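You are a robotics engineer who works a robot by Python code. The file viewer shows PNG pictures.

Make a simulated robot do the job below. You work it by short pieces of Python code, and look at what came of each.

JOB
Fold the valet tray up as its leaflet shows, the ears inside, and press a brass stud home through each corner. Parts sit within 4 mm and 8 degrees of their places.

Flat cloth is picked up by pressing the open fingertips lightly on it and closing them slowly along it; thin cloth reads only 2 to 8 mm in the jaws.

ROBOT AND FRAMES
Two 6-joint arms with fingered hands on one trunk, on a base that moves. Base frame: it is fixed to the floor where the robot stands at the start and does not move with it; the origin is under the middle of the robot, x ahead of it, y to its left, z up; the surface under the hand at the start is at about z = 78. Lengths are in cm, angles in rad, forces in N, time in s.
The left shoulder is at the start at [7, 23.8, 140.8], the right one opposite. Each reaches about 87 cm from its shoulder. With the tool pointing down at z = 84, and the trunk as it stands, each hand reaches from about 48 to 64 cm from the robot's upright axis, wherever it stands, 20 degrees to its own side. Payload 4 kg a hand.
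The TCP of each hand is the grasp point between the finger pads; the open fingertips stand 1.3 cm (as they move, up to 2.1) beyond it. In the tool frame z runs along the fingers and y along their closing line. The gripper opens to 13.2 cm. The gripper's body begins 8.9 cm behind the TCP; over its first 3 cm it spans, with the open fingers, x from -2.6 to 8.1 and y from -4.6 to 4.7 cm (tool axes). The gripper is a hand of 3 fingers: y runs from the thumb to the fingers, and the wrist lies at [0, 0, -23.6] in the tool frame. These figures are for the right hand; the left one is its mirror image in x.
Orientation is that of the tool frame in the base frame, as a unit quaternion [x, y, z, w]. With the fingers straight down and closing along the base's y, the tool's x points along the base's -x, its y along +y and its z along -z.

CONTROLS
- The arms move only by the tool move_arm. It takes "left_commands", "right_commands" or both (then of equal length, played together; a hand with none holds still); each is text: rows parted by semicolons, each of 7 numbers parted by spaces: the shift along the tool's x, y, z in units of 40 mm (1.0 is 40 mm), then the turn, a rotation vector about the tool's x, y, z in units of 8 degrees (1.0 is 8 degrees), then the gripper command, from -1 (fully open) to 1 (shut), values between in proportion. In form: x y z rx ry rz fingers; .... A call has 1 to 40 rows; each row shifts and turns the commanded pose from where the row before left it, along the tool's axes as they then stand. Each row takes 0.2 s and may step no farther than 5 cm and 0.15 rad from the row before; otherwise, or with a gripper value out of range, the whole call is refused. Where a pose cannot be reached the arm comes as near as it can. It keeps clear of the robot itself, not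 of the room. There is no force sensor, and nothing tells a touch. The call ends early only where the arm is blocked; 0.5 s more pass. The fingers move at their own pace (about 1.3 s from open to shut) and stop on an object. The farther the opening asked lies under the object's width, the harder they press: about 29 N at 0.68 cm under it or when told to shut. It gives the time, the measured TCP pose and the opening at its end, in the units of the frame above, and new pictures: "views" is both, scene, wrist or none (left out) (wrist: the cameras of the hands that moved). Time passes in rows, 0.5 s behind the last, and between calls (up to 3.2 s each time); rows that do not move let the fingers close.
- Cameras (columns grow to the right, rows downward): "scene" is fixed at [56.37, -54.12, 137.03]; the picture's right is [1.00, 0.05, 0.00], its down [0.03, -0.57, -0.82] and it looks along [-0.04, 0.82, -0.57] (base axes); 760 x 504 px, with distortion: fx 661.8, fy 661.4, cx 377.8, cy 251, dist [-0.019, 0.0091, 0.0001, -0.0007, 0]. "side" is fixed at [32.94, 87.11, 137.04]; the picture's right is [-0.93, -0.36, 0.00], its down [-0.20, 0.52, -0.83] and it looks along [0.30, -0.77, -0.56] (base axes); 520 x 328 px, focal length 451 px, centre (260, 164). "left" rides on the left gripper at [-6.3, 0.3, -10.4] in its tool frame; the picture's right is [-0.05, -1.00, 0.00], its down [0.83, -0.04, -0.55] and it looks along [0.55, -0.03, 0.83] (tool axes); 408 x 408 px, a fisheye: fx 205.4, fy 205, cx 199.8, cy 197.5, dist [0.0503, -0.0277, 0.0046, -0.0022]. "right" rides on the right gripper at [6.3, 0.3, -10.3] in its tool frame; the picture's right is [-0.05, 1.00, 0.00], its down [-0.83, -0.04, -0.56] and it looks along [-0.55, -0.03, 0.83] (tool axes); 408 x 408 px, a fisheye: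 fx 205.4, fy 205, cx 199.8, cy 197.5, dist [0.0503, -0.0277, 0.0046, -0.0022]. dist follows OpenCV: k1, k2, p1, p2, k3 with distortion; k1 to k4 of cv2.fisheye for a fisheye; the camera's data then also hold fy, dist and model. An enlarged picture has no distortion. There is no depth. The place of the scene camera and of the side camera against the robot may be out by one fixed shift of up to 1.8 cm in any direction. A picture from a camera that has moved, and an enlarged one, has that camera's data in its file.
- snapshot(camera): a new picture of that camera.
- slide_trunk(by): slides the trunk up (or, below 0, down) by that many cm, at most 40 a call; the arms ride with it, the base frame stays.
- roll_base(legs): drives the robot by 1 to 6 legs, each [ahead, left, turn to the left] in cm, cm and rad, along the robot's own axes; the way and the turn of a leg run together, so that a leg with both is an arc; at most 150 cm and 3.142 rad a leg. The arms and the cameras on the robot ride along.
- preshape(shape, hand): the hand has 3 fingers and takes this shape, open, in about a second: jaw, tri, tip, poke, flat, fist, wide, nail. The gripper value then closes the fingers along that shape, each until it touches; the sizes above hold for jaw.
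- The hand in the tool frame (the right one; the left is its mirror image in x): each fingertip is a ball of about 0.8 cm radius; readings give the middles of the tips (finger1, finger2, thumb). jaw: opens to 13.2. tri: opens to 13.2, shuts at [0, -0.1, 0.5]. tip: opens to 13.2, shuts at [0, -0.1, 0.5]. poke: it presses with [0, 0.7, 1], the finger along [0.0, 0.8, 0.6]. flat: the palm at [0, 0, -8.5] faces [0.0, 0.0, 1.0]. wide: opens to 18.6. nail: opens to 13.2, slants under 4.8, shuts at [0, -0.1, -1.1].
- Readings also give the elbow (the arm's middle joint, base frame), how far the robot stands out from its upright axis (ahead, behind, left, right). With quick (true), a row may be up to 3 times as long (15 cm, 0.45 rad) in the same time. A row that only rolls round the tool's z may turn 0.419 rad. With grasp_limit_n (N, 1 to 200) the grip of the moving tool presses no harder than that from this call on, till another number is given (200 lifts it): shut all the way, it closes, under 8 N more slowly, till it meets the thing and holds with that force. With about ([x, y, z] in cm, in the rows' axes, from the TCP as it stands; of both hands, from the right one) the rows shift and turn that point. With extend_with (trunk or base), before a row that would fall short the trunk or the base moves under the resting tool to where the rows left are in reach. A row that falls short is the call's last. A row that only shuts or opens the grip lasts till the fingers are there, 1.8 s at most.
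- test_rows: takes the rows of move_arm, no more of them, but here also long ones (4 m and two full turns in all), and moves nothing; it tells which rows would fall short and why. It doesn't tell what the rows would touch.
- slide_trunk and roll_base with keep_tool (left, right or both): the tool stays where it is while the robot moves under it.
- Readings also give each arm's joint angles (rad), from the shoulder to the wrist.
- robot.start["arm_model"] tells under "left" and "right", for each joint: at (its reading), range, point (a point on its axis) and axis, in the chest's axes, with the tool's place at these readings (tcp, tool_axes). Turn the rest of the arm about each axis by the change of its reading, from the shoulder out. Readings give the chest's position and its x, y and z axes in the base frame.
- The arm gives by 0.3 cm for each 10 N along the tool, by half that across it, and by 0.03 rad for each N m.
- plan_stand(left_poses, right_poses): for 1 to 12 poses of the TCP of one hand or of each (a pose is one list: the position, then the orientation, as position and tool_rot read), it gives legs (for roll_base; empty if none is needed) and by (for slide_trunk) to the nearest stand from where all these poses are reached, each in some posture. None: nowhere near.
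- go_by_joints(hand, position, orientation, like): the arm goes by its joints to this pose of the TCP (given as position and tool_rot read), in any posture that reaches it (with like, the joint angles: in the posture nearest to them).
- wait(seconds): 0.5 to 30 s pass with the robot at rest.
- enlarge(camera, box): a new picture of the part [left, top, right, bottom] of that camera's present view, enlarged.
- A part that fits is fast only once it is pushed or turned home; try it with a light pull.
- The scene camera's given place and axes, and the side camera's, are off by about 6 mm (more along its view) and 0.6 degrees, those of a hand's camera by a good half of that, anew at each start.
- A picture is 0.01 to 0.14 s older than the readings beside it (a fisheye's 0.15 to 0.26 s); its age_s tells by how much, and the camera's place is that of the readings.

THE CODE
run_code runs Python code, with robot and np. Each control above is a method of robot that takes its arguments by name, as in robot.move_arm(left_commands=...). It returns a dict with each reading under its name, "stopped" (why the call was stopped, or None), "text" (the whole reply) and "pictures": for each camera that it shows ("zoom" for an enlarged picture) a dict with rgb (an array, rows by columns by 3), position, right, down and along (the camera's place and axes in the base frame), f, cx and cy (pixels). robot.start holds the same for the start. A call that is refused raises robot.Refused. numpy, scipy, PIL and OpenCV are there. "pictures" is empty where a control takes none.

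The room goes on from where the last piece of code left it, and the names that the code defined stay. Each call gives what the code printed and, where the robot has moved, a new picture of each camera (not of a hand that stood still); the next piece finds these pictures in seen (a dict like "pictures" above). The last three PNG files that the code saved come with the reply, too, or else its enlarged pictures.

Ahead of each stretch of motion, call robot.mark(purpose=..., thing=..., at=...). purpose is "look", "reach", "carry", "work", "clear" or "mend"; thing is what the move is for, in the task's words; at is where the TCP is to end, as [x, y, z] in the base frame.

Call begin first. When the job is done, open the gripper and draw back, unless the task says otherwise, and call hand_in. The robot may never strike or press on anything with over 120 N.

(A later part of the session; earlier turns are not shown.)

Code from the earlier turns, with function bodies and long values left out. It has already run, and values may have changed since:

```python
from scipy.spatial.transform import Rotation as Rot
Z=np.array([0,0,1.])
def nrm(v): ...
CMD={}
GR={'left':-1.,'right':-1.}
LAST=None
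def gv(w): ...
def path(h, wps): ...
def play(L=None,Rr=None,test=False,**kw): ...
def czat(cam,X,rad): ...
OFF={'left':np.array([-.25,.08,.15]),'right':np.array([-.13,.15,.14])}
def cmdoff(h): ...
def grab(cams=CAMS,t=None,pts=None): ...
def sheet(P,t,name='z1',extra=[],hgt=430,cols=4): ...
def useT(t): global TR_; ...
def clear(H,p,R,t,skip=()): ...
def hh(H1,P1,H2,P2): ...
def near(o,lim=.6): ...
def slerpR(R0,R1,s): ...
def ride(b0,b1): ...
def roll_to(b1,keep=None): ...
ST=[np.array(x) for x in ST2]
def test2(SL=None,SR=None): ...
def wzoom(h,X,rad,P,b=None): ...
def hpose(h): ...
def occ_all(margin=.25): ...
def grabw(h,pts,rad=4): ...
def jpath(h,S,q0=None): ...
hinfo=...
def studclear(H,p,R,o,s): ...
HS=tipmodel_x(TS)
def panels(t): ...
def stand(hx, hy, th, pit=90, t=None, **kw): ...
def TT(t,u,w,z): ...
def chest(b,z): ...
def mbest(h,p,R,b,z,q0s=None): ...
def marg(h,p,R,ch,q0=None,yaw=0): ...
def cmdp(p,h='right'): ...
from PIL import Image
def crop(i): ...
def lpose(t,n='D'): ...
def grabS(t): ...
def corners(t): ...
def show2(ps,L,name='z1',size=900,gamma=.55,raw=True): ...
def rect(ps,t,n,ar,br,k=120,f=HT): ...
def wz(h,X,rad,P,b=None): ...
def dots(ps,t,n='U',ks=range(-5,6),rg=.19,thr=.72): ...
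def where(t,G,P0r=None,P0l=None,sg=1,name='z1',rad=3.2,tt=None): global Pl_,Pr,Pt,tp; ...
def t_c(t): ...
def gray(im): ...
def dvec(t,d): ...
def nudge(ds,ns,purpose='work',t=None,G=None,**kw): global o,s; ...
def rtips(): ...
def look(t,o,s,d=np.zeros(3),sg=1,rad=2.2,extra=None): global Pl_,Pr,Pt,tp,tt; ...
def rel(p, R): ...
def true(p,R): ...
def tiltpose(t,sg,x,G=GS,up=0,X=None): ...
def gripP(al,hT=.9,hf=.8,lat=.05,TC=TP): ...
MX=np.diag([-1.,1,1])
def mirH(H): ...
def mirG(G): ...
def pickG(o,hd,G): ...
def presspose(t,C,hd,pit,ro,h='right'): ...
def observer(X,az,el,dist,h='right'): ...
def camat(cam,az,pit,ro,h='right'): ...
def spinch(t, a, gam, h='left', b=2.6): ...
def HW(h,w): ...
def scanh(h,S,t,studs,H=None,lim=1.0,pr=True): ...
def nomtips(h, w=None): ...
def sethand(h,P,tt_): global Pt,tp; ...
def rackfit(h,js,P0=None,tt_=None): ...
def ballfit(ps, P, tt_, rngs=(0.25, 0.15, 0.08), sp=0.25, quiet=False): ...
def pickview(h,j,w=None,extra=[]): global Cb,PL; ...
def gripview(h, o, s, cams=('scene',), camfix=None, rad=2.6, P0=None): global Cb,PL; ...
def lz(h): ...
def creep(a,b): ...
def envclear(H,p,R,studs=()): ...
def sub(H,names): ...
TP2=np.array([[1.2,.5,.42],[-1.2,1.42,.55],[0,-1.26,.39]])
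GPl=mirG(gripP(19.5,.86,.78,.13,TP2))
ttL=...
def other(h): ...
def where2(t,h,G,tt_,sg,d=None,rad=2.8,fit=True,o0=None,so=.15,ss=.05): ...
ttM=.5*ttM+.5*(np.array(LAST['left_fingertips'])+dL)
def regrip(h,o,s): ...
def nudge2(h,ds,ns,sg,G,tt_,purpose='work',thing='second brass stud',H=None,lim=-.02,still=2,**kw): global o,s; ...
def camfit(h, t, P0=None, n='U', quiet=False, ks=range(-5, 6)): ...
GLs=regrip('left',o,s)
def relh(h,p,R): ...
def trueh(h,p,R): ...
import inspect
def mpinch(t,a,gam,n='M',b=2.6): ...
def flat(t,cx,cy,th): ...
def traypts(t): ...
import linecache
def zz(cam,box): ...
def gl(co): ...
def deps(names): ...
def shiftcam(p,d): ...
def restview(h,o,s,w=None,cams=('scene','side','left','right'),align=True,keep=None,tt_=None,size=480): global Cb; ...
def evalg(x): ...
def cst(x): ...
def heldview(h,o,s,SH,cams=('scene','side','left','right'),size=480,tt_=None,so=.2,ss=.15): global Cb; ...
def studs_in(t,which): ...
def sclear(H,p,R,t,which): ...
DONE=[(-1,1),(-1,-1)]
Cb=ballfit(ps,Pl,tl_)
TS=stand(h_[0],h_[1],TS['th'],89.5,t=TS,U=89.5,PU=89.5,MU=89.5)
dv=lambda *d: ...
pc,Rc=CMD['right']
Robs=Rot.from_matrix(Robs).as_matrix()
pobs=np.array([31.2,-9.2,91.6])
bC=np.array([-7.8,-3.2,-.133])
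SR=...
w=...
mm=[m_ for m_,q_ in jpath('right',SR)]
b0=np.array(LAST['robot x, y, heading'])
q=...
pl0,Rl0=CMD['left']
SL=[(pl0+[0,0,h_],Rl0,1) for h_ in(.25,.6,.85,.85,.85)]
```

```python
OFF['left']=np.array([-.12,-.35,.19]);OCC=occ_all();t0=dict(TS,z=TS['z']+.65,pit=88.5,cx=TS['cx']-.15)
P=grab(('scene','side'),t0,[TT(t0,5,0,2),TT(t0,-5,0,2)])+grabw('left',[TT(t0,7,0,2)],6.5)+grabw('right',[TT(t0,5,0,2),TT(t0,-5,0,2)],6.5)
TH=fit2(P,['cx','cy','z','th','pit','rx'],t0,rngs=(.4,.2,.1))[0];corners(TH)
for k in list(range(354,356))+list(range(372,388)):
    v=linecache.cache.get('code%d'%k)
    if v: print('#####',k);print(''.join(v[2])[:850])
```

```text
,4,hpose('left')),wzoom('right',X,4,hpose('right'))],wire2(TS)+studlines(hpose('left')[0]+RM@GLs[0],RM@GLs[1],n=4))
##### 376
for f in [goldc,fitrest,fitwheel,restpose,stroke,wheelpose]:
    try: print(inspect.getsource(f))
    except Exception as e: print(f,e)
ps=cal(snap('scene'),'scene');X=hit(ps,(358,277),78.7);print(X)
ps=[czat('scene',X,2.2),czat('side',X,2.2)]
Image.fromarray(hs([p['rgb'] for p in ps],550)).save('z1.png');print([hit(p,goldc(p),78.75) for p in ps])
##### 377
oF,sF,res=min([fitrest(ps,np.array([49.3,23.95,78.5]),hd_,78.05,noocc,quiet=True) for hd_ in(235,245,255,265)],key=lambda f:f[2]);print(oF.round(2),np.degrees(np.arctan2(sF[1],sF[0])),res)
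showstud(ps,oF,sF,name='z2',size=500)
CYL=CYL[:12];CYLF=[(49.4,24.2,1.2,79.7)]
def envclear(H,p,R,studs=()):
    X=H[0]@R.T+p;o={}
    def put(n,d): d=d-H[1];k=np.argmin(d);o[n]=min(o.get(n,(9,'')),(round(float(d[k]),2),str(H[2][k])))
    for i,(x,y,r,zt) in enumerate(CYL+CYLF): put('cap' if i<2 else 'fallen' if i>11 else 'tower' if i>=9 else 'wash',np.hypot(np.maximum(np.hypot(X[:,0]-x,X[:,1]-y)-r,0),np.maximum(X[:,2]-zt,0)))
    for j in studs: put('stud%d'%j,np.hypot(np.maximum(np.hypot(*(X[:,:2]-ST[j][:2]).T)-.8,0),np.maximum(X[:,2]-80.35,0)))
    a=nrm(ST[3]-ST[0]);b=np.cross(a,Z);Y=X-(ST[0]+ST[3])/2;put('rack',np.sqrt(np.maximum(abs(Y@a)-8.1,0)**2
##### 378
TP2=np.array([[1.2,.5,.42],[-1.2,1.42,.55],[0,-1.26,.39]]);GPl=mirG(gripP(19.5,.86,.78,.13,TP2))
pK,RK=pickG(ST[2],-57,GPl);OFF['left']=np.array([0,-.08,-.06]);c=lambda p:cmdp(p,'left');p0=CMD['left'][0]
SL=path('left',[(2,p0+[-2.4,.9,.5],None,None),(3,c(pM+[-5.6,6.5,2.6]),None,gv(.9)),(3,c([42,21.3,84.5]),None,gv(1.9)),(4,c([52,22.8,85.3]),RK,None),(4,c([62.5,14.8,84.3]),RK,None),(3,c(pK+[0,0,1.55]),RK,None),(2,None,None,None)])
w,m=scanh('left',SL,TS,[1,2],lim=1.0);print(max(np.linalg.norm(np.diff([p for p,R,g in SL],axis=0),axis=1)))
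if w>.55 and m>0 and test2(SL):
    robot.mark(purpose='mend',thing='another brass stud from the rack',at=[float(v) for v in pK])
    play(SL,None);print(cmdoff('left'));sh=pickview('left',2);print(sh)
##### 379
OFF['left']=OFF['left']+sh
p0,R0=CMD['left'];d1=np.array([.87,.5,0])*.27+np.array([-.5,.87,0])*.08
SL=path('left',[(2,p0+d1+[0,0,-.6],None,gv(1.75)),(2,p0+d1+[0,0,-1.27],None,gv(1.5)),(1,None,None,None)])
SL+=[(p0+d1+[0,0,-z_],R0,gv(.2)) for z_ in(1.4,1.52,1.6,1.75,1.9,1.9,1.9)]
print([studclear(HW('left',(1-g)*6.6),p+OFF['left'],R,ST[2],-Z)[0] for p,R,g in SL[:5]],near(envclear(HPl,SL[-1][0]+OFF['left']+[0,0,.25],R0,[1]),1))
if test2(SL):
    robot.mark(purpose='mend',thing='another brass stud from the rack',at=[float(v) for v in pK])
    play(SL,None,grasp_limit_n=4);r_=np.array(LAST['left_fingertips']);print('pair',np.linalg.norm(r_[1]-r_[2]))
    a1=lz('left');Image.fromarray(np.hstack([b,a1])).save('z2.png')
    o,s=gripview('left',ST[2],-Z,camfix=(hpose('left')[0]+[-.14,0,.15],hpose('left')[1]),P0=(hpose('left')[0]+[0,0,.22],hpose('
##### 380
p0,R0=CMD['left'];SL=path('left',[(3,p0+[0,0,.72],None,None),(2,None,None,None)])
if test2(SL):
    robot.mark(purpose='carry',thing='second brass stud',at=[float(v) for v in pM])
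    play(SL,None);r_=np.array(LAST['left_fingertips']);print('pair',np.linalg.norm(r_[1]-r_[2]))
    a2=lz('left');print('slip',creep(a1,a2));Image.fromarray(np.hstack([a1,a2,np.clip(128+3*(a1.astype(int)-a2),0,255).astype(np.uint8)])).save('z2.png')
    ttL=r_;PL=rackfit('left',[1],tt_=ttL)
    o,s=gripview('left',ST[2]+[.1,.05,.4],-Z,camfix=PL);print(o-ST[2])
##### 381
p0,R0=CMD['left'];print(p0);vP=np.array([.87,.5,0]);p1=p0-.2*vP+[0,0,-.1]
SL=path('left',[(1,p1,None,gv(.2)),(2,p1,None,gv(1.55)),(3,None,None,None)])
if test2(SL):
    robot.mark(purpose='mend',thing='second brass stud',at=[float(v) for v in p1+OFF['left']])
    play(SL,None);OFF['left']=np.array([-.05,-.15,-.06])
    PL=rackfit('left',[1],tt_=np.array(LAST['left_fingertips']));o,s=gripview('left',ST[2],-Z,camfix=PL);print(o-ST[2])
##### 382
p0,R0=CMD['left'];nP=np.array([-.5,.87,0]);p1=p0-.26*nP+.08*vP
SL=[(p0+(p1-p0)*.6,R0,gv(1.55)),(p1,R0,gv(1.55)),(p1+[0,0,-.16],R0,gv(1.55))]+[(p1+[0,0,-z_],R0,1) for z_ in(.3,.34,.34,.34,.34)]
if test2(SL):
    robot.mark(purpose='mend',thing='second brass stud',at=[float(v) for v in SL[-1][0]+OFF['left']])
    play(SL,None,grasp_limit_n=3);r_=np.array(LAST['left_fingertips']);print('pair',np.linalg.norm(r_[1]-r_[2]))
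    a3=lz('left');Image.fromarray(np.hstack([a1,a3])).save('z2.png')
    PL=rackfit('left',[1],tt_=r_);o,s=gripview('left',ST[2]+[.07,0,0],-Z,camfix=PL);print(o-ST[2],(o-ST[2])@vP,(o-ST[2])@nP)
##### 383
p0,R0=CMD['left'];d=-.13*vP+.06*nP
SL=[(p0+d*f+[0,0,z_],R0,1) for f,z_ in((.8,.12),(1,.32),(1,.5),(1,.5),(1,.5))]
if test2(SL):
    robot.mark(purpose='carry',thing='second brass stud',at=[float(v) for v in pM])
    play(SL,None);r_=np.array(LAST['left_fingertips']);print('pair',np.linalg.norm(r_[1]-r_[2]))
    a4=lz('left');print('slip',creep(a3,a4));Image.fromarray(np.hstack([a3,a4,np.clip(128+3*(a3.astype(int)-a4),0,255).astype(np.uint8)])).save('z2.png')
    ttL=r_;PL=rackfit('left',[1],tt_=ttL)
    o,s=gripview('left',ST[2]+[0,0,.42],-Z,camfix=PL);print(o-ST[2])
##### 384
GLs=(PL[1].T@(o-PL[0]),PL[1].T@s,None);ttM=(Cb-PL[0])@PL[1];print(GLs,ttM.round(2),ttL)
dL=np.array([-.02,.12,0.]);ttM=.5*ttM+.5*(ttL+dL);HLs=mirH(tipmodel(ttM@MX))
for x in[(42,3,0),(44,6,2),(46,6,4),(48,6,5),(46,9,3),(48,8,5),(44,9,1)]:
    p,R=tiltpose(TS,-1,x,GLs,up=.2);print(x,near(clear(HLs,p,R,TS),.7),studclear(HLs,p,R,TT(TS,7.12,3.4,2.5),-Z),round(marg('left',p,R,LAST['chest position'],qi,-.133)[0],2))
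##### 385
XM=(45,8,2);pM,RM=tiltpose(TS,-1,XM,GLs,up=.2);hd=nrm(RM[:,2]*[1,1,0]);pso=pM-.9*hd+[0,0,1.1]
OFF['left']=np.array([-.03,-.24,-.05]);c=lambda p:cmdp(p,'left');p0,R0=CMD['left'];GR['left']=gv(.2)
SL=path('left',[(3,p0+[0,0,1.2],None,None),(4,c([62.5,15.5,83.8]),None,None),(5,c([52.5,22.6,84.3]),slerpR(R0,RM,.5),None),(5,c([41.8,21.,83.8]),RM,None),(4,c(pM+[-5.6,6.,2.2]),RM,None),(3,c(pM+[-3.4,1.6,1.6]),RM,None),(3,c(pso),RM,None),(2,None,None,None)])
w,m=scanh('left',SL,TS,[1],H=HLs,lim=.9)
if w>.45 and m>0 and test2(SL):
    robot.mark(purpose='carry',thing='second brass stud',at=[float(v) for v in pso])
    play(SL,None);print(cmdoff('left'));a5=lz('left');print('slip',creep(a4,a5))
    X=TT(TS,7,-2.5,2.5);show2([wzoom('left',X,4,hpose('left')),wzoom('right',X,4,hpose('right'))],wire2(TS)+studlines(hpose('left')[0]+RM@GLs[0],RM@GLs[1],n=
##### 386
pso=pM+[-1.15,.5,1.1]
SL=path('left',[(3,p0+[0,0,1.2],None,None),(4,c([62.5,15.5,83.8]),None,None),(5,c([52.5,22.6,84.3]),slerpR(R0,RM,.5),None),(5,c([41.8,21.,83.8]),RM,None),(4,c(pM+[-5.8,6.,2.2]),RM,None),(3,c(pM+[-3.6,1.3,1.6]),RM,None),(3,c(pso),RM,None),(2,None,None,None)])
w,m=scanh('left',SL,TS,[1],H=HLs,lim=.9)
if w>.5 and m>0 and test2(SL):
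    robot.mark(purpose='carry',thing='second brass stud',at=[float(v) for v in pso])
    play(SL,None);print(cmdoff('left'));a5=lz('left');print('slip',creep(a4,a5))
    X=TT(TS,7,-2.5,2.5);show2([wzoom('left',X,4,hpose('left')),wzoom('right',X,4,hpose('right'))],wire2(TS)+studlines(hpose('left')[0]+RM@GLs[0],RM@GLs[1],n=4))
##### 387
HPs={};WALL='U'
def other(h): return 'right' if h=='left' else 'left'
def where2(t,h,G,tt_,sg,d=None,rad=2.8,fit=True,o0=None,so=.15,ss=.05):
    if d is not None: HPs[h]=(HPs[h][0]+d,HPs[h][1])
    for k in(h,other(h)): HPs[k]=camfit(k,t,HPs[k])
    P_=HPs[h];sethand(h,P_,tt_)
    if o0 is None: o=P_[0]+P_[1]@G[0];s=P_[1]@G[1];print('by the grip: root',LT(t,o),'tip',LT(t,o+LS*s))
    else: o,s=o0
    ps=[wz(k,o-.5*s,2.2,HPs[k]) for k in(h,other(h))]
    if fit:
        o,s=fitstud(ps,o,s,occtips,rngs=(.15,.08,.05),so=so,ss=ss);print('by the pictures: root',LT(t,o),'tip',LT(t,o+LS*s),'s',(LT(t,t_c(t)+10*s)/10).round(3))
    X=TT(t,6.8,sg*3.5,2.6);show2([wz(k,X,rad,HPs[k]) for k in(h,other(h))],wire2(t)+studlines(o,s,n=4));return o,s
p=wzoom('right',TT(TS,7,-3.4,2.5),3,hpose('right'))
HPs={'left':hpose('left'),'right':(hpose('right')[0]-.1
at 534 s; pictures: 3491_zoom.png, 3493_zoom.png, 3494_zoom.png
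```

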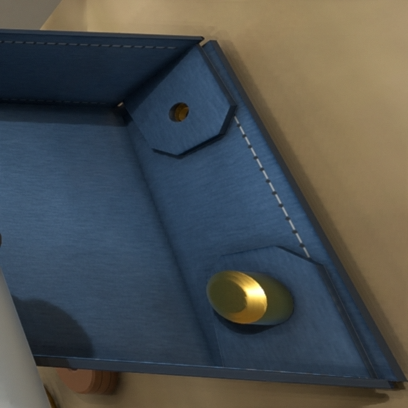

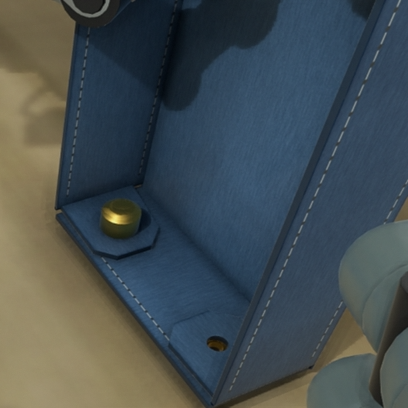

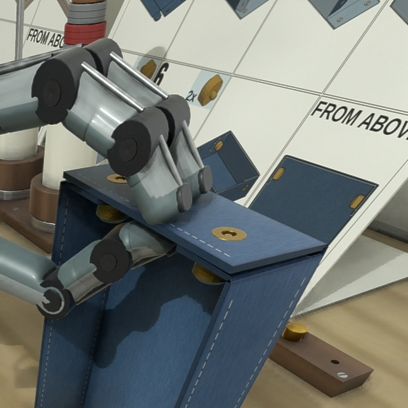

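```python
print({k:round(float(v),2) for k,v in TH.items()});corners(TH);CYLF=[]
for hd in(-40,-45,-50,-57):
    pK,RK=pickG(ST[1],hd,GPl);print(hd,pK.round(2),near(envclear(HW('left',1.6),pK,RK,[]),2.5),near(clear(HW('left',1.6),pK,RK,TS),4),[mbest('left',pK,RK,b,124.85) for b in(bC,bC+[1.5,0,0])])
pM,RM=tiltpose(TS,-1,(45,8,2),GLs,up=.2);print(pM,[mbest('left',pM,RM,b,124.85,[[-.2,-.1,0,1.7,1.,-.7,.2]]) for b in(bC,bC+[0,-1,0],bC+[1.5,-1,0])])
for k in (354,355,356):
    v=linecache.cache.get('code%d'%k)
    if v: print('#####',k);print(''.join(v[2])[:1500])
```

```text
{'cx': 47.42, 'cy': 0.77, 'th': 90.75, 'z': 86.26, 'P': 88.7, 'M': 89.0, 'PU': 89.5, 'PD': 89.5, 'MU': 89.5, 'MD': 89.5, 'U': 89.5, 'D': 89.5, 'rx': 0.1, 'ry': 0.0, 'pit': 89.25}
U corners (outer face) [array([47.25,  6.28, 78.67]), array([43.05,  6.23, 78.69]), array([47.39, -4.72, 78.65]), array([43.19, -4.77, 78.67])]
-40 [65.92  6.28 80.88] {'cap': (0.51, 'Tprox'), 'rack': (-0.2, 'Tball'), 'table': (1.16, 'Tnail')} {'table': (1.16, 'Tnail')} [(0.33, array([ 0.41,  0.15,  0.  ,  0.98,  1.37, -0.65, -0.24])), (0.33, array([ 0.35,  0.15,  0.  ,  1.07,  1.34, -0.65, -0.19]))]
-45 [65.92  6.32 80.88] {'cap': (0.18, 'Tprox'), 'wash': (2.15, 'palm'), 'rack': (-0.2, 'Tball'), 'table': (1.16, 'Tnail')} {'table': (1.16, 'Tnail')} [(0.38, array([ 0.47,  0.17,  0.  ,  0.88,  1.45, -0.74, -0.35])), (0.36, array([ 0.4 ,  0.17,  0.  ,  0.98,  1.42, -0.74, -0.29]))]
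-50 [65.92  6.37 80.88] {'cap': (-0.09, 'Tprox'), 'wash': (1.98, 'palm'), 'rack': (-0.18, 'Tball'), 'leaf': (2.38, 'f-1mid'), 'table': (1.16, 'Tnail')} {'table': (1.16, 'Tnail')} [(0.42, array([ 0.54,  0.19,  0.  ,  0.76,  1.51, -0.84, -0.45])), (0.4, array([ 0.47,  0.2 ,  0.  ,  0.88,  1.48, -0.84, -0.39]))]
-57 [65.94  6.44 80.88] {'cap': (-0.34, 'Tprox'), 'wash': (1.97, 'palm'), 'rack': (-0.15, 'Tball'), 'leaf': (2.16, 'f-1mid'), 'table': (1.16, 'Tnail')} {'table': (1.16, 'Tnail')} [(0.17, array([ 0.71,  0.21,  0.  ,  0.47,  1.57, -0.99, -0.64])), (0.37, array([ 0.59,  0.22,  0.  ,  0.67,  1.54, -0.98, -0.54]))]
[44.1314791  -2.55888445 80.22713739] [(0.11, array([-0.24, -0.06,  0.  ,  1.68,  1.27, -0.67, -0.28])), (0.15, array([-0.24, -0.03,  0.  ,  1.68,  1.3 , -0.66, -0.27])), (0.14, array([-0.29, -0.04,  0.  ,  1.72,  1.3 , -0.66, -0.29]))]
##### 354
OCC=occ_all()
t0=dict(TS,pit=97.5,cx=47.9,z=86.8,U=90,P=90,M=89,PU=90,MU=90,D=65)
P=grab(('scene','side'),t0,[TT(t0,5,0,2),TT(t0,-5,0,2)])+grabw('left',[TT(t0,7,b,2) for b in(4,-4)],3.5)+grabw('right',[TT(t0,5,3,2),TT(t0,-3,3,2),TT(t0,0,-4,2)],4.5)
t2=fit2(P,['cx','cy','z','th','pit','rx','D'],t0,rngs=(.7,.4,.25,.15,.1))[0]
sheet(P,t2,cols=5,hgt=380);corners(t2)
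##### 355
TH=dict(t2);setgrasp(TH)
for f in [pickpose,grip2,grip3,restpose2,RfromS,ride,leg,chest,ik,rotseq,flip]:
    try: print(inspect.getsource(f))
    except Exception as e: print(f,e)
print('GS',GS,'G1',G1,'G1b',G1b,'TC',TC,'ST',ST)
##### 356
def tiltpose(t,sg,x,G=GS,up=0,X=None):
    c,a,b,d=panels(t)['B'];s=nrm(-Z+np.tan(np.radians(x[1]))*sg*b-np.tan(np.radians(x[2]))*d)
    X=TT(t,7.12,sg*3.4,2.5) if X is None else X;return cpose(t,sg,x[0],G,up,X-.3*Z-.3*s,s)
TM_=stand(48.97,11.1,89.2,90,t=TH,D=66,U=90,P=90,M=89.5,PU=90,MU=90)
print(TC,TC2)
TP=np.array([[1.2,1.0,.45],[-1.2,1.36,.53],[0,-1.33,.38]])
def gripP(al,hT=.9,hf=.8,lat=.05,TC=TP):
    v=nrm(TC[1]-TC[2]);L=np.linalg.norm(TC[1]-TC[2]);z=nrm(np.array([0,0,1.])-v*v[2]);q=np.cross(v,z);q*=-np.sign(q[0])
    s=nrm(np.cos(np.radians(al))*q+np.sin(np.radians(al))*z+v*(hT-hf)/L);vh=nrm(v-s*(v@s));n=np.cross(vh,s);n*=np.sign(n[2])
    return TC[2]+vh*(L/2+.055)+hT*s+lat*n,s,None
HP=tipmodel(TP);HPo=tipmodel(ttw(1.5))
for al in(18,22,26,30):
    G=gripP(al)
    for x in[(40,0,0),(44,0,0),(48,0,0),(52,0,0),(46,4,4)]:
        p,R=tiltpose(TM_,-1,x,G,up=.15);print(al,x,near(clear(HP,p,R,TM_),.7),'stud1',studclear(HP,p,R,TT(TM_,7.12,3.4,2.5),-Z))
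at 534 s; pictures: none, as the robot has not moved
```

```python
for hd in(-28,-32,-36):
    pK,RK=pickG(ST[1],hd,GPl);print(hd,pK.round(2),near(envclear(HW('left',1.6),pK,RK,[]),2.5),near(clear(HW('left',1.6),pK,RK,TS),6),[mbest('left',pK,RK,b,124.85) for b in(bC,)])
HD=-33;pK,RK=pickG(ST[1],HD,GPl);bC=np.array([-7.8,-3.4,-.133]);b0=np.array(LAST['robot x, y, heading'])
pks=pK+np.array([-1.5,1.5,4.5]);pl1,Rl1=ride(bC,b0)(pks,RK);print(pl1)
pc,Rc=CMD['left'];pdn=pc+[0,0,-.72];g15=gv(1.55);e2=panels(TS)['D'][2]
SA=path('left',[(3,pdn,Rc,1),(1,None,None,None)])
SB_=[(pdn,Rc,g15)]+path('left',[(1,pdn,Rc,g15),(4,pdn+3.6*e2+[0,.5,0],Rc,g15),(5,pdn+[-7,11,-1.5],slerpR(Rc,Rl1,.35),g15),(8,cmdp(pl1,'left'),Rl1,g15)])[1:]
SB_=[(p,R,g15) for p,R,g in SB_]
w=9
for i,(p,R,g) in enumerate(SB_):
    H=HW('left',1.55);P_=(p+OFF['left'],R);c=dict(clear(H,*P_,TS));c.update(envclear(H,*P_,[1]));c['st']=sclear(H,*P_,TS,DONE);c['hand']=hh(H,P_,HW('right',13.2),hpose('right'))[:2];w=min(w,*[v[0] for v in c.values()]);print(i,near(c,2.))
mm=[m_ for m_,q_ in jpath('left',SB_)];print(mm,w)
for k_ in np.linspace(0,1,6):
    b=b0+(bC-b0)*k_;P_=ride(b0,b)(pl1,Rl1);c=dict(clear(HW('left',1.55),*P_,TS));c.update(envclear(HW('left',1.55),*P_,[1]));print(P_[0].round(1),near(c,5))
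print(test2(SA+SB_,None))
```

```text
-28 [65.94  6.16 80.88] {'cap': (1.5, 'Tprox'), 'rack': (-0.2, 'Tball'), 'table': (1.16, 'Tnail')} {'B': (4.24, 'wrist'), 'P': (4.13, 'wrist'), 'PD': (4.99, 'wrist'), 'D': (5.06, 'wrist'), 'table': (1.16, 'Tnail')} [(0.25, array([ 0.32,  0.07,  0.  ,  1.12,  1.07, -0.43,  0.07]))]
-32 [65.93  6.2  80.88] {'cap': (1.14, 'Tprox'), 'rack': (-0.2, 'Tball'), 'table': (1.16, 'Tnail')} {'B': (5.58, 'wrist'), 'P': (5.52, 'wrist'), 'table': (1.16, 'Tnail')} [(0.28, array([ 0.35,  0.1 ,  0.  ,  1.09,  1.19, -0.5 , -0.05]))]
-36 [65.92  6.24 80.88] {'cap': (0.78, 'Tprox'), 'rack': (-0.2, 'Tball'), 'table': (1.16, 'Tnail')} {'table': (1.16, 'Tnail')} [(0.31, array([ 0.38,  0.12,  0.  ,  1.04,  1.29, -0.57, -0.15]))]
[43.47018486 25.08322095 85.37719209]
0 {'B': (1.49, 'f-1ball'), 'P': (0.72, 'Tprox'), 'PD': (1.8, 'Tdist'), 'MD': (1.08, 'f+1ball'), 'D': (0.61, 'f+1ball'), 'st': (1.22, 'Tball')}
1 {'B': (1.81, 'f-1ball'), 'P': (1.06, 'Tprox'), 'PD': (1.79, 'Tdist'), 'MD': (1.11, 'Tball'), 'D': (0.61, 'f+1ball'), 'st': (1.3, 'Tball')}
2 {'P': (1.84, 'Tprox'), 'PD': (1.76, 'f-1ball'), 'MD': (1.27, 'Tball'), 'D': (0.71, 'f-1ball'), 'st': (1.69, 'Tball')}
3 {'PD': (1.84, 'f-1ball'), 'MD': (1.95, 'Tball'), 'D': (0.72, 'f-1ball')}
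4 {'D': (1.08, 'f-1ball')}
5 {'D': (1.47, 'f-1ball')}
6 {'D': (1.98, 'f-1nail')}
7 {}
8 {}
9 {}
10 {}
11 {}
12 {}
13 {}
14 {}
15 {}
16 {}
17 {}
[0.1, 0.1, 0.09, 0.07, 0.05, 0.03, 0.04, 0.07, 0.11, 0.15, 0.17, 0.2, 0.22, 0.25, 0.27, 0.29, 0.31, 0.32] 0.61
[43.5 25.1 85.4] {'table': (3.0, 'wrist')}
[47.7 21.6 85.4] {}
[51.9 18.2 85.4] {}
[56.1 14.7 85.4] {'wash': (4.72, 'f-1ball')}
[60.3 11.2 85.4] {'cap': (3.65, 'Tnail')}
[64.4  7.7 85.4] {'cap': (4.17, 'Tmid'), 'stud1': (3.77, 'Tnail'), 'rack': (4.4, 'Tnail')}
True
at 534 s; pictures: scene, side
```

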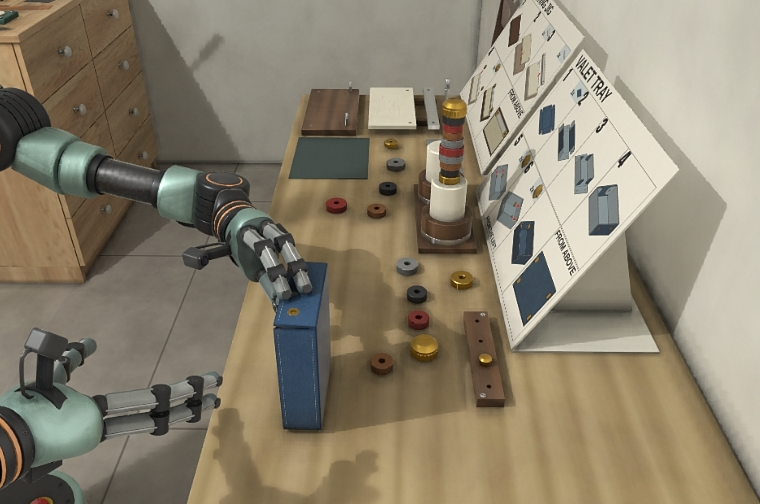

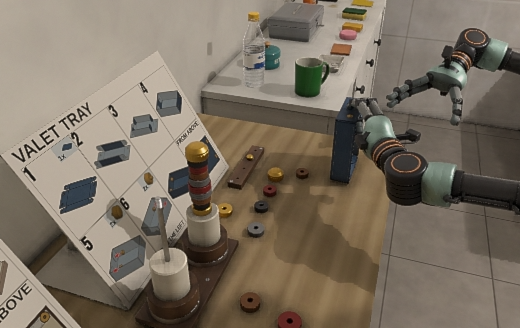

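```python
robot.mark(purpose='carry',thing='valet tray',at=[float(v) for v in (pdn+OFF['left']).round(1)])
r=play(SA,None)
robot.mark(purpose='clear',thing='valet tray',at=[float(v) for v in pl1.round(1)])
r=play(SB_,None,grasp_limit_n=200);print(cmdoff('left'))
OCC=occ_all();P=grab(('scene','side'),TS,[TT(TS,5,0,2),TT(TS,-5,0,2)])+grabw('right',[TT(TS,5,0,2),TT(TS,-5,0,2)],6.5)
t2=fit2(P,['cx','cy','z','th','pit','rx'],TS,rngs=(.4,.2,.1))[0];corners(t2);sheet(P,t2,hgt=500,cols=3)
```

```text
t 535.2 stopped None base [-27.34, 7.03, -0.036] chest [-26.98, 7.28, 124.8]
left [44.47  0.66 93.24] err [-0.19 -0.29  0.34] rot [-0.2  0.2  0.5] w 0.0 [[-1.17, 0.68, 0.52], [1.13, 0.61, 0.44], [0.01, -0.71, 0.26]] [0.62, -0.147, 0.0, 0.766, 1.67, -0.876, -1.873]
right [31.48 -9.39 91.55] err [ 0.53 -1.09  0.48] rot [-0.2  0.2  0.5] w 13.1 [[1.22, 7.46, 0.53], [-1.21, 7.37, 0.52], [-0.03, -7.53, 0.38]] [0.365, 0.288, 0.0, 1.374, 1.445, -1.391, 0.258]
t 540.9 stopped None base [-27.34, 7.03, -0.036] chest [-26.99, 7.32, 124.8]
left [43.47 24.98 85.19] err [-0.12 -0.45  0.  ] rot [-0.1  0.3  0.5] w 1.6 [[-1.21, 1.61, 0.48], [1.17, 1.56, 0.55], [-0.03, -1.63, 0.36]] [0.251, 0.145, 0.0, 1.365, 0.984, -0.597, 0.25]
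right [31.5  -9.37 91.55] err [ 0.55 -1.07  0.48] rot [-0.1  0.3  0.4] w 13.1 [[1.22, 7.46, 0.53], [-1.21, 7.37, 0.52], [-0.03, -7.53, 0.38]] [0.365, 0.288, 0.0, 1.372, 1.445, -1.391, 0.258]
(array([-0.32, -0.37,  0.02]), array([ 0.2 , -0.07, -0.02]))
{'cx': 47.41, 'cy': 0.96, 'z': 85.75, 'th': 90.98, 'pit': 88.78, 'rx': 0.06} {'M': 278, 'MD': 16, 'U': 109, 'D': 356, 'P': 288, 'PU': 37, 'MU': 53, 'PD': 10} med res mm 0.16 {'right': [-0.07, -0.7, -0.11], 'scene': [-0.01, -0.06, 0.04], 'side': [0.02, -0.01, 0.08]}
U corners (outer face) [array([47.15,  6.46, 78.16]), array([42.95,  6.39, 78.21]), array([47.34, -4.53, 78.15]), array([43.14, -4.61, 78.2 ])]
at 541 s; pictures: scene, left, side, z1.png
```

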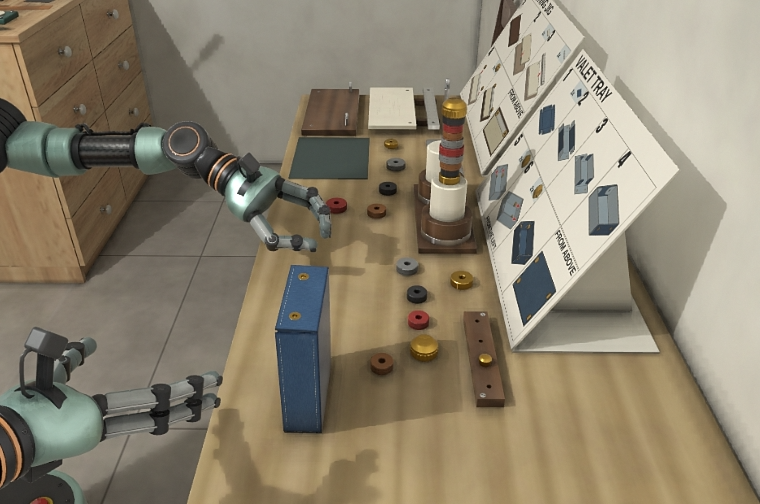

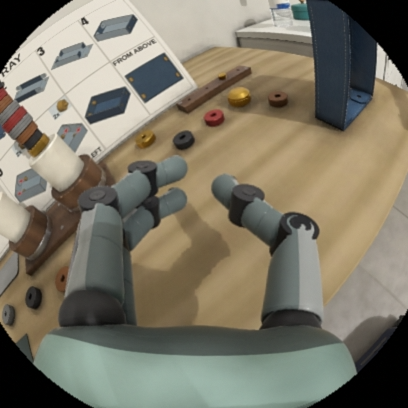

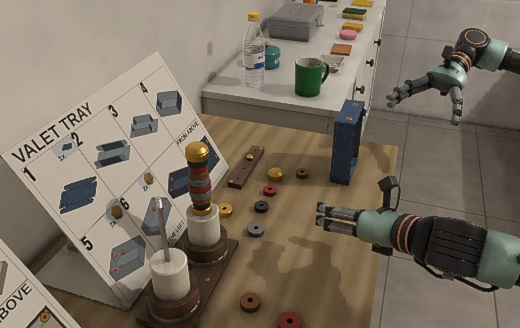

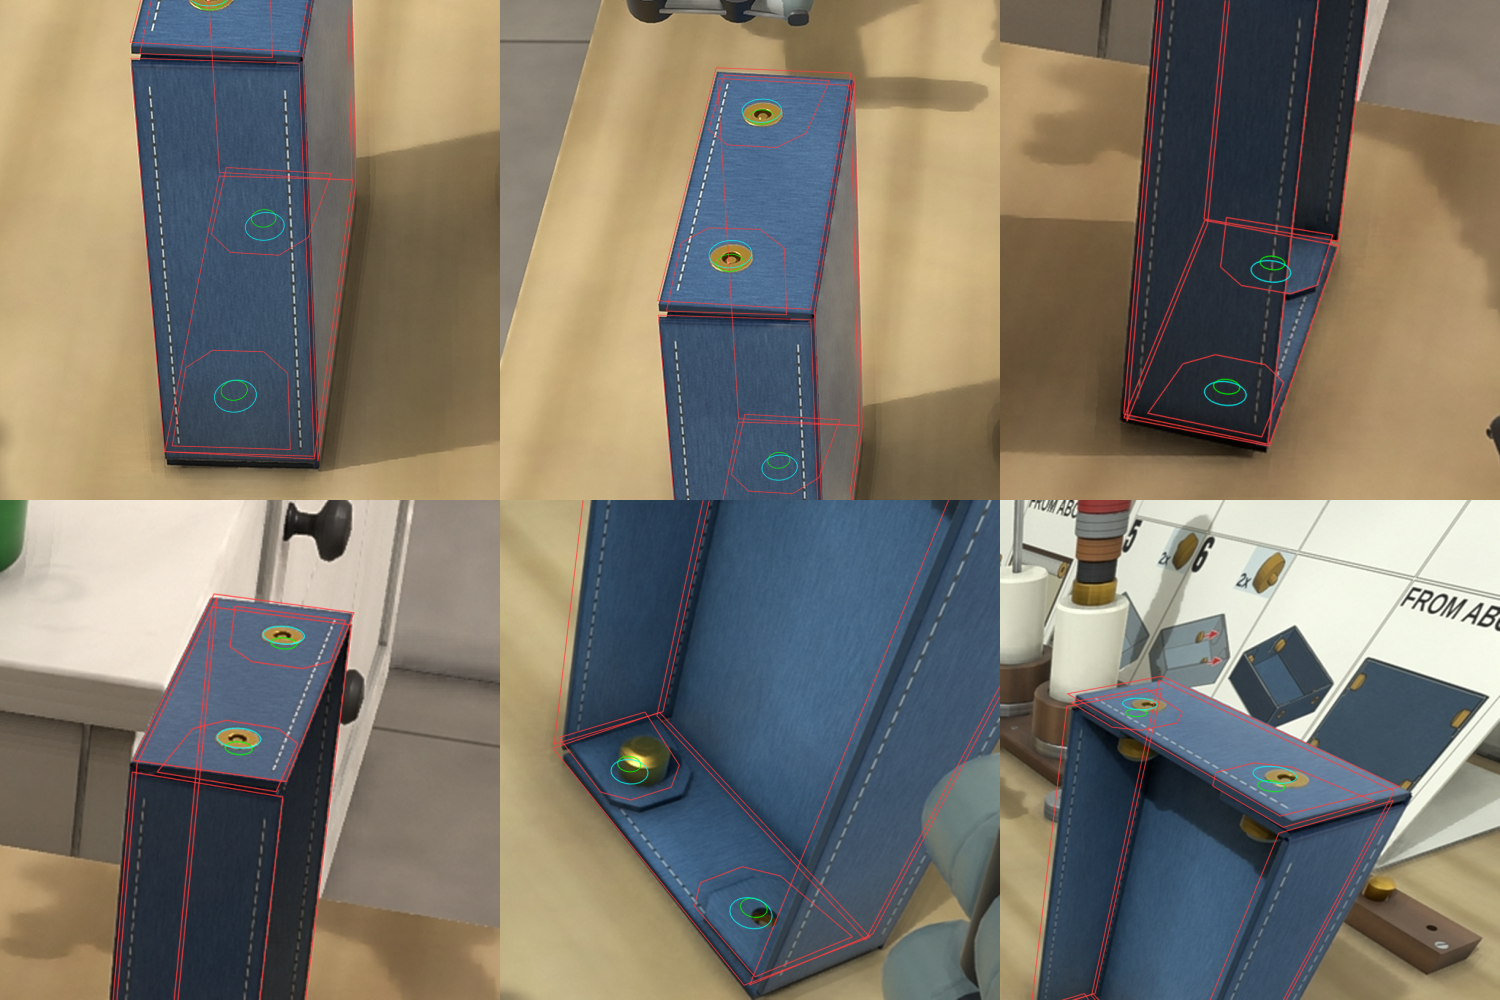

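```python
h_=TT(t2,7.5,0,0);TS=stand(h_[0],h_[1],t2['th'],89.1,t=t2,U=89.1,PU=89.5,MU=89.5);useT(TS)
robot.mark(purpose='reach',thing='last brass stud in the rack',at=[float(v) for v in pK.round(1)])
r=roll_to(bC,keep='right')
print(hpose('left')[0]-pK)
```

```text
t 545.9 stopped None base [-8.07, -3.15, -0.143] chest [-7.82, -2.98, 124.88]
left [64.09  7.64 85.28] err [-0.33  0.07  0.09] rot [-0.3  0.2  1. ] w 1.6 [[-1.21, 1.61, 0.48], [1.17, 1.56, 0.55], [-0.03, -1.63, 0.36]] [0.251, 0.145, 0.0, 1.363, 0.984, -0.597, 0.248]
right [31.18 -9.16 91.63] err [ 0.23 -0.86  0.56] rot [-0.2  0.1  0.2] w 13.1 [[1.22, 7.46, 0.53], [-1.21, 7.37, 0.52], [-0.03, -7.53, 0.38]] [-0.197, -0.07, 0.0, 2.084, 1.107, -1.51, 0.358]
left [-0.12 -0.35  0.19] (array([-0.47, -0.07,  0.05]), array([0.14, 0.15, 0.04]))
right [ 0.46 -1.08  0.51] (array([ 0.22, -1.04,  0.5 ]), array([0.01, 0.19, 0.06]))
[-1.97581547  1.29238197  4.36      ]
at 546 s; pictures: scene, right, left, side
```

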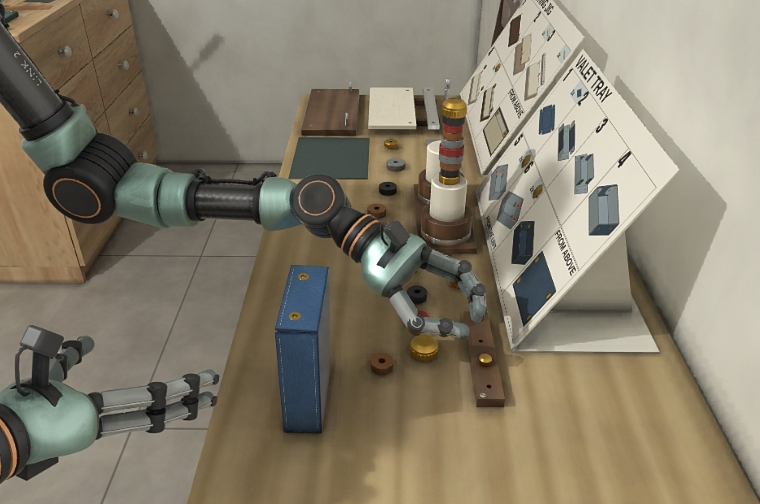

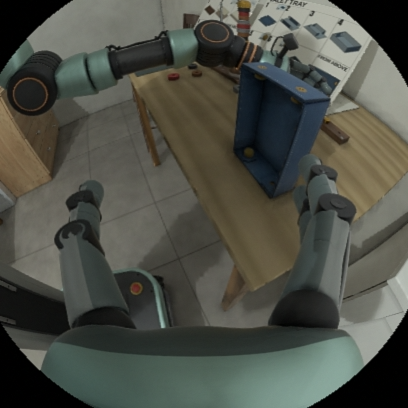

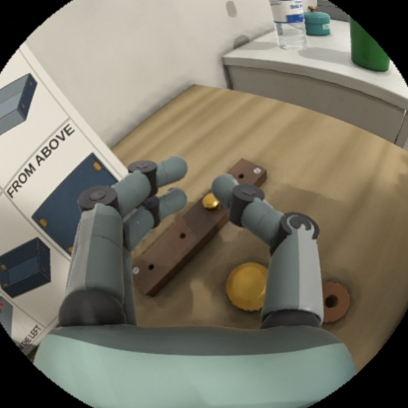

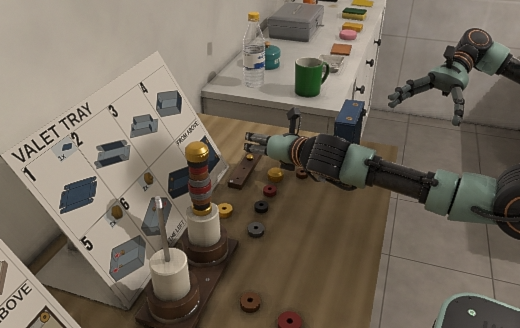

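```python
OFF['left']=np.array([-.38,.02,.07]);OFF['right']=np.array([.22,-.95,.53]);g16=GR['left']
SL=path('left',[(3,cmdp(pK+[-.25,.15,2.2],'left'),RK,g16),(3,cmdp(pK+[0,0,1.],'left'),RK,g16),(2,None,None,None)])
w,m=scanh('left',SL,TS,[],lim=1.2);print([studclear(HW('left',1.55),p+OFF['left'],R,ST[1],-Z)[0] for p,R,g in SL])
if w>.6 and m>.05 and test2(SL,None):
    robot.mark(purpose='reach',thing='last brass stud in the rack',at=[float(v) for v in pK.round(1)])
    r=play(SL,None);print(cmdoff('left'))
    ps,SHK=restview('left',ST[1],-Z,cams=('scene','side','left'),size=620)
```

```text
4 {'rack': (1.0, 'Tnail')}
5 {'rack': (0.8, 'Tnail')}
6 {'rack': (0.8, 'Tnail')}
7 {'rack': (0.8, 'Tnail')}
least clearance 0.8 margin 0.29
[2.91, 2.09, 1.54, 1.1, 0.74, 0.59, 0.59, 0.59]
t 547.6 stopped None base [-8.08, -3.15, -0.143] chest [-7.79, -3.01, 124.88]
left [65.91  6.15 81.6 ] err [-0.4  -0.04 -0.21] rot [-0.3  0.2  0.8] w 1.6 [[-1.21, 1.61, 0.48], [1.17, 1.56, 0.55], [-0.03, -1.63, 0.36]] [0.335, 0.098, 0.0, 1.141, 1.119, -0.515, 0.035]
right [31.22 -9.19 91.62] err [ 0.27 -0.89  0.55] rot [-0.1  0.1  0.2] w 13.1 [[1.22, 7.46, 0.53], [-1.21, 7.37, 0.52], [-0.03, -7.53, 0.38]] [-0.195, -0.07, 0.0, 2.082, 1.108, -1.51, 0.358]
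(array([-0.45, -0.03,  0.07]), array([ 0.06,  0.  , -0.28]))
{'scene': [-0.02, -0.0, -0.0], 'side': [-0.09, -0.0, -0.05], 'left': [-0.25, -0.1, -0.16]}
balls: shift [-0.08 -0.11 -0.21] each (tool) [[0.04, -0.01, 0.32], [-0.01, -0.03, -0.09], [-0.0, 0.03, -0.04]] res 0.013 [0, 17, 13, 17, 13, 23, 17, 31, 30]
('h finger,thumb', array([1.68, 1.57]), 'radial', array([1.38, 2.  ]), 'lateral', -0.2, array([-0.81,  0.59,  0.  ]))
at 548 s; pictures: scene, left, side, z1.png
```

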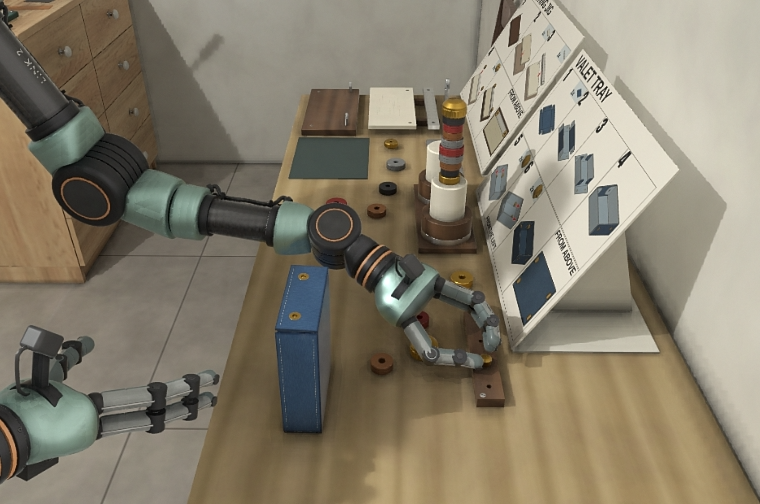

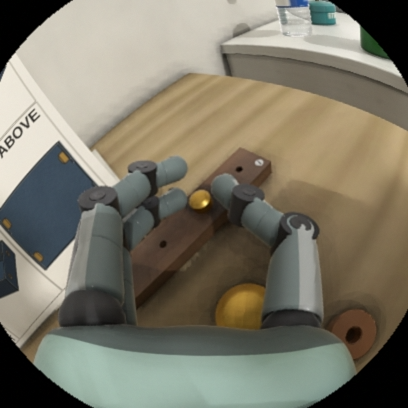

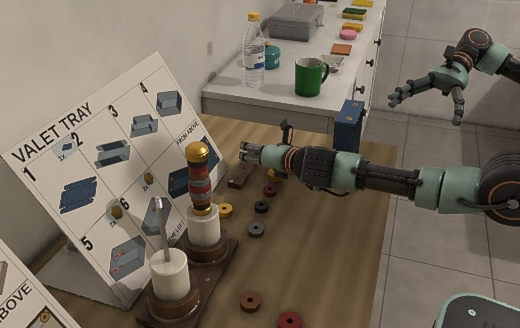

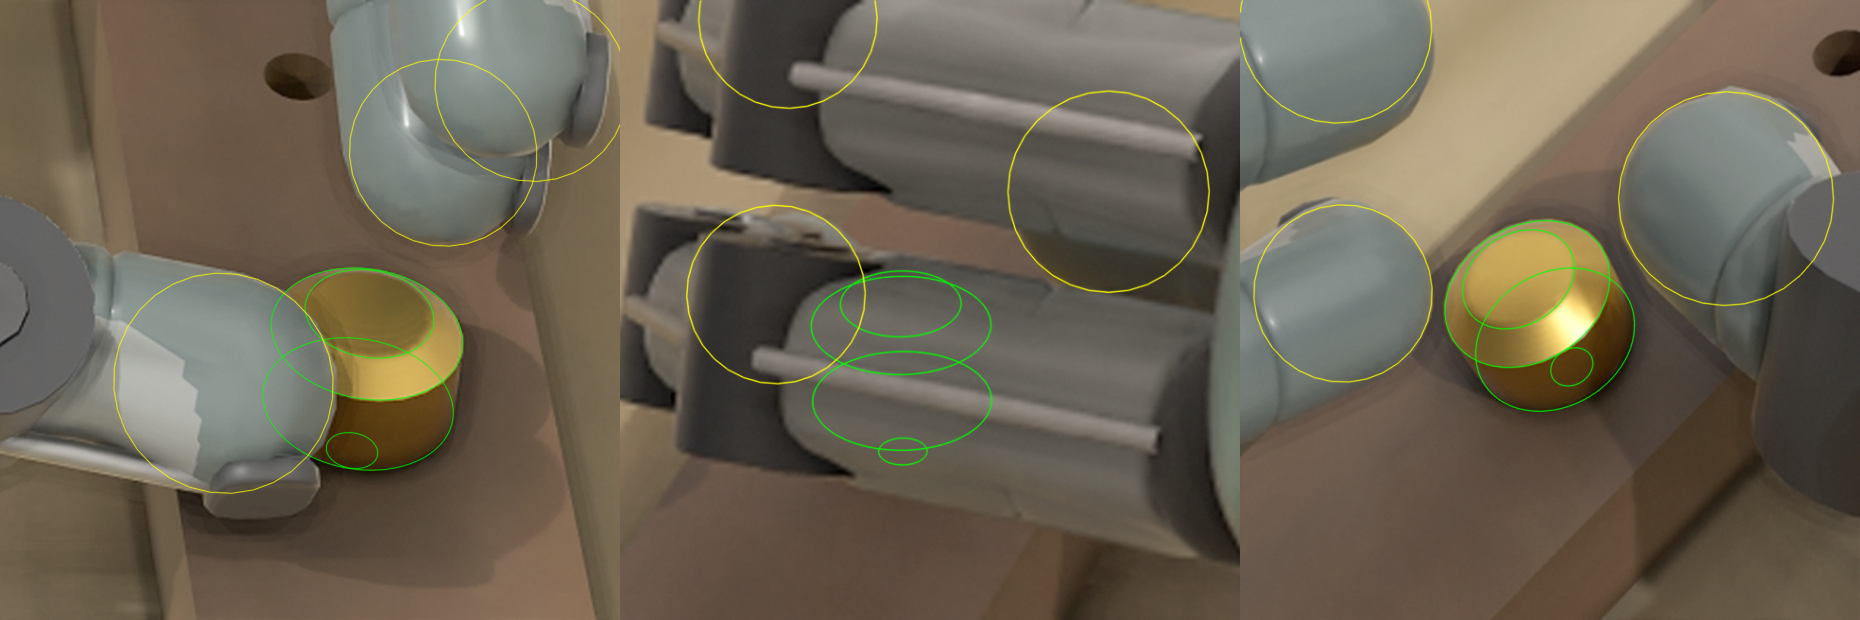

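```python
ps,SHK=restview('left',ST[1],-Z,cams=('scene','left'),size=800)
tt0=np.array(LAST['left_fingertips']);P0=hpose('left');dev=(Cb-(tt0@P0[1].T+P0[0]))@P0[1];print(dev.round(2),Cb.round(2))
TPl=TP2@MX
print('plan open',hinfo(tt0@RK.T+pK,ST[1],-Z));print('plan shut',hinfo(TPl@RK.T+pK,ST[1],-Z));print('now shut',hinfo((TPl+dev)@P0[1].T+P0[0],ST[1],-Z))
print(ttL,ttM,GLs,GPl)
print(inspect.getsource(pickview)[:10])
```

```text
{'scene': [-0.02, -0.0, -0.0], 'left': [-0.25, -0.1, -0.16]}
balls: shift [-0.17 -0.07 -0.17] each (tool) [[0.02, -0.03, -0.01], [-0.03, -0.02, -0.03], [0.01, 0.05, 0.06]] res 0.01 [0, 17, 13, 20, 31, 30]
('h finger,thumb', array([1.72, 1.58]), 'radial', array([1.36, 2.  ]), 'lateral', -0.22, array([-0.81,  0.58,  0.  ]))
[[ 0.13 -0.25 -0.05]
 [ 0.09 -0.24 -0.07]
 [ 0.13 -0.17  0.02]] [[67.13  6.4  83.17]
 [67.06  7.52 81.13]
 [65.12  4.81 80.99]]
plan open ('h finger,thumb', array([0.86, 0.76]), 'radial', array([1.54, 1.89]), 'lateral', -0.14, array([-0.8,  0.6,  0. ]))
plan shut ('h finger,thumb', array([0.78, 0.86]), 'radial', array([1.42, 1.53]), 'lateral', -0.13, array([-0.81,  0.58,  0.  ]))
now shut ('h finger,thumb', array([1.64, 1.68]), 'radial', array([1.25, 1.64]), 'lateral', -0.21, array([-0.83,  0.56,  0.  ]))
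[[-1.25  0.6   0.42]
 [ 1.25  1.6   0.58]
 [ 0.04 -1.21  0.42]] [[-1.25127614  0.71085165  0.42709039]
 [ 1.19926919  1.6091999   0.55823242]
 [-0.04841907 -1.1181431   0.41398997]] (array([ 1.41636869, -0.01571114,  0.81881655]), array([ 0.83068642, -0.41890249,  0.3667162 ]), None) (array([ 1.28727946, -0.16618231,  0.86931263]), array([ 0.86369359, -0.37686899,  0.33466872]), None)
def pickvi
at 548 s; pictures: z1.png
```

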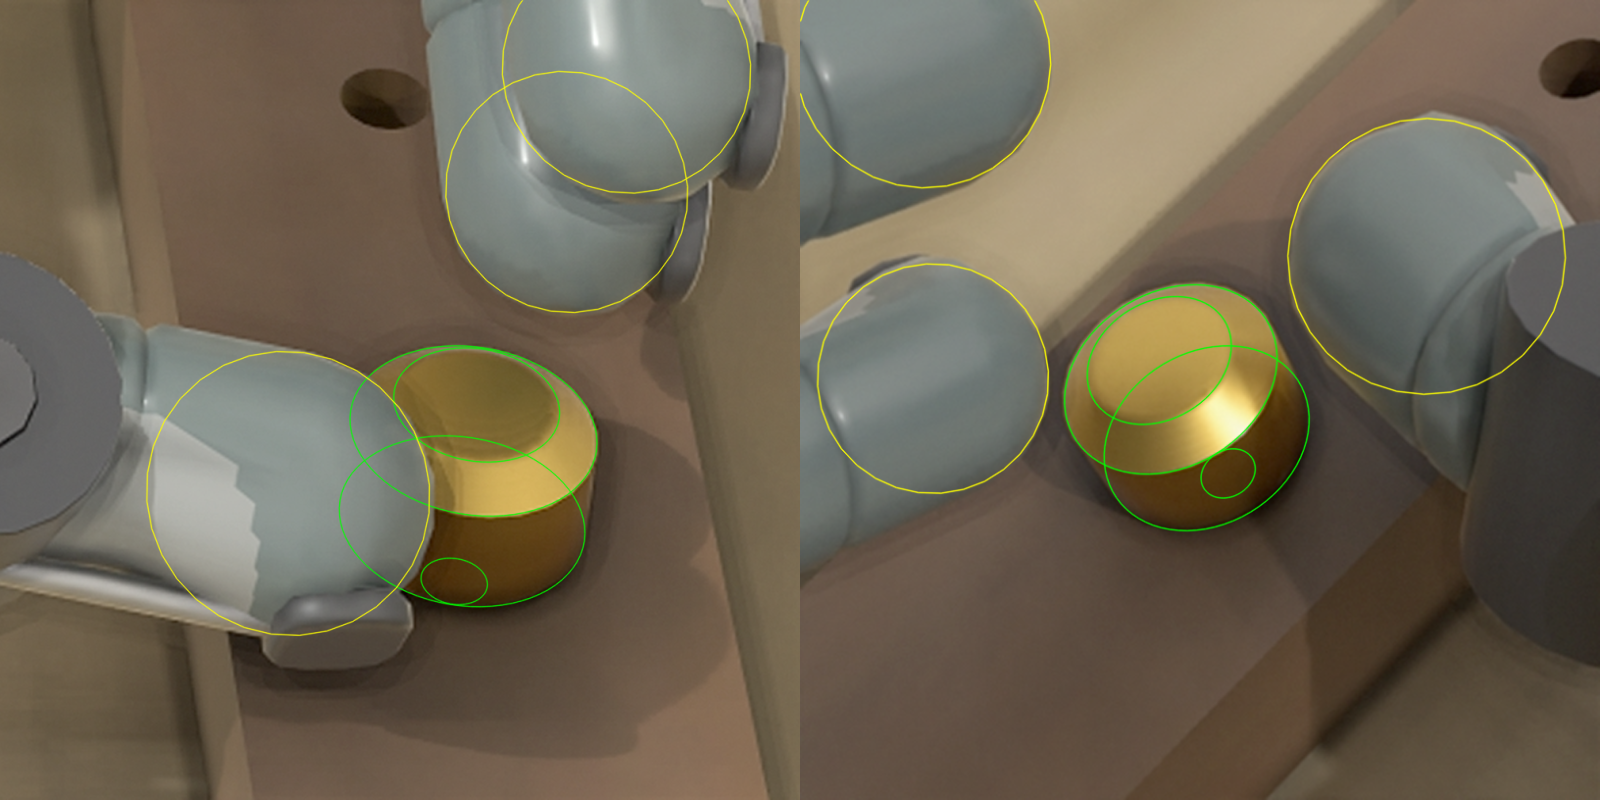

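```python
print('last good grip',hinfo(ttM,GLs[0],GLs[1]))
vK=nrm((Cb[1]-Cb[2])*[1,1,0]);nK=np.array([vK[1],-vK[0],0]);print(vK,nK)
pc,Rc=CMD['left'];d_=.28*vK+.17*nK+[0,0,-.33]
SL=path('left',[(2,pc+d_*[.95,.95,.4],Rc,None),(1,pc+d_,Rc,None),(2,None,None,None)])
if test2(SL,None):
    robot.mark(purpose='reach',thing='last brass stud in the rack',at=[float(v) for v in pK.round(1)])
    r=play(SL,None);print(cmdoff('left'));OFF['left']=OFF['left']+[-.17,-.07,-.17]
    ps,SHK=restview('left',ST[1],-Z,cams=('scene','left'),size=800)
```

```text
last good grip ('h finger,thumb', array([0.96, 0.9 ]), 'radial', array([1.36, 1.65]), 'lateral', 0.02, array([ 0.35, -0.11, -0.93]))
[0.58235413 0.81293522 0.        ] [ 0.81293522 -0.58235413  0.        ]
t 548.7 stopped None base [-8.08, -3.15, -0.143] chest [-7.79, -3.01, 124.88]
left [66.22  6.29 81.67] err [-0.39 -0.03  0.19] rot [-0.3  0.2  0.8] w 1.6 [[-1.21, 1.61, 0.48], [1.17, 1.56, 0.55], [-0.03, -1.63, 0.36]] [0.344, 0.101, 0.0, 1.122, 1.14, -0.513, 0.014]
right [31.22 -9.19 91.63] err [ 0.27 -0.89  0.56] rot [-0.1  0.1  0.2] w 13.1 [[1.22, 7.46, 0.53], [-1.21, 7.37, 0.52], [-0.03, -7.53, 0.38]] [-0.195, -0.07, 0.0, 2.082, 1.108, -1.51, 0.358]
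(array([-0.49, -0.03,  0.06]), array([0.1 , 0.01, 0.13]))
{'scene': [-0.02, -0.0, -0.01], 'left': [0.02, -0.01, 0.02]}
balls: shift [-0.05  0.05  0.14] each (tool) [[0.04, -0.02, -0.01], [-0.05, -0.02, -0.03], [0.0, 0.06, 0.05]] res 0.013 [0, 17, 13, 28, 31, 30]
('h finger,thumb', array([1.54, 1.4 ]), 'radial', array([1.64, 1.68]), 'lateral', -0.12, array([-0.81,  0.59,  0.  ]))
at 549 s; pictures: scene, side, z1.png
```

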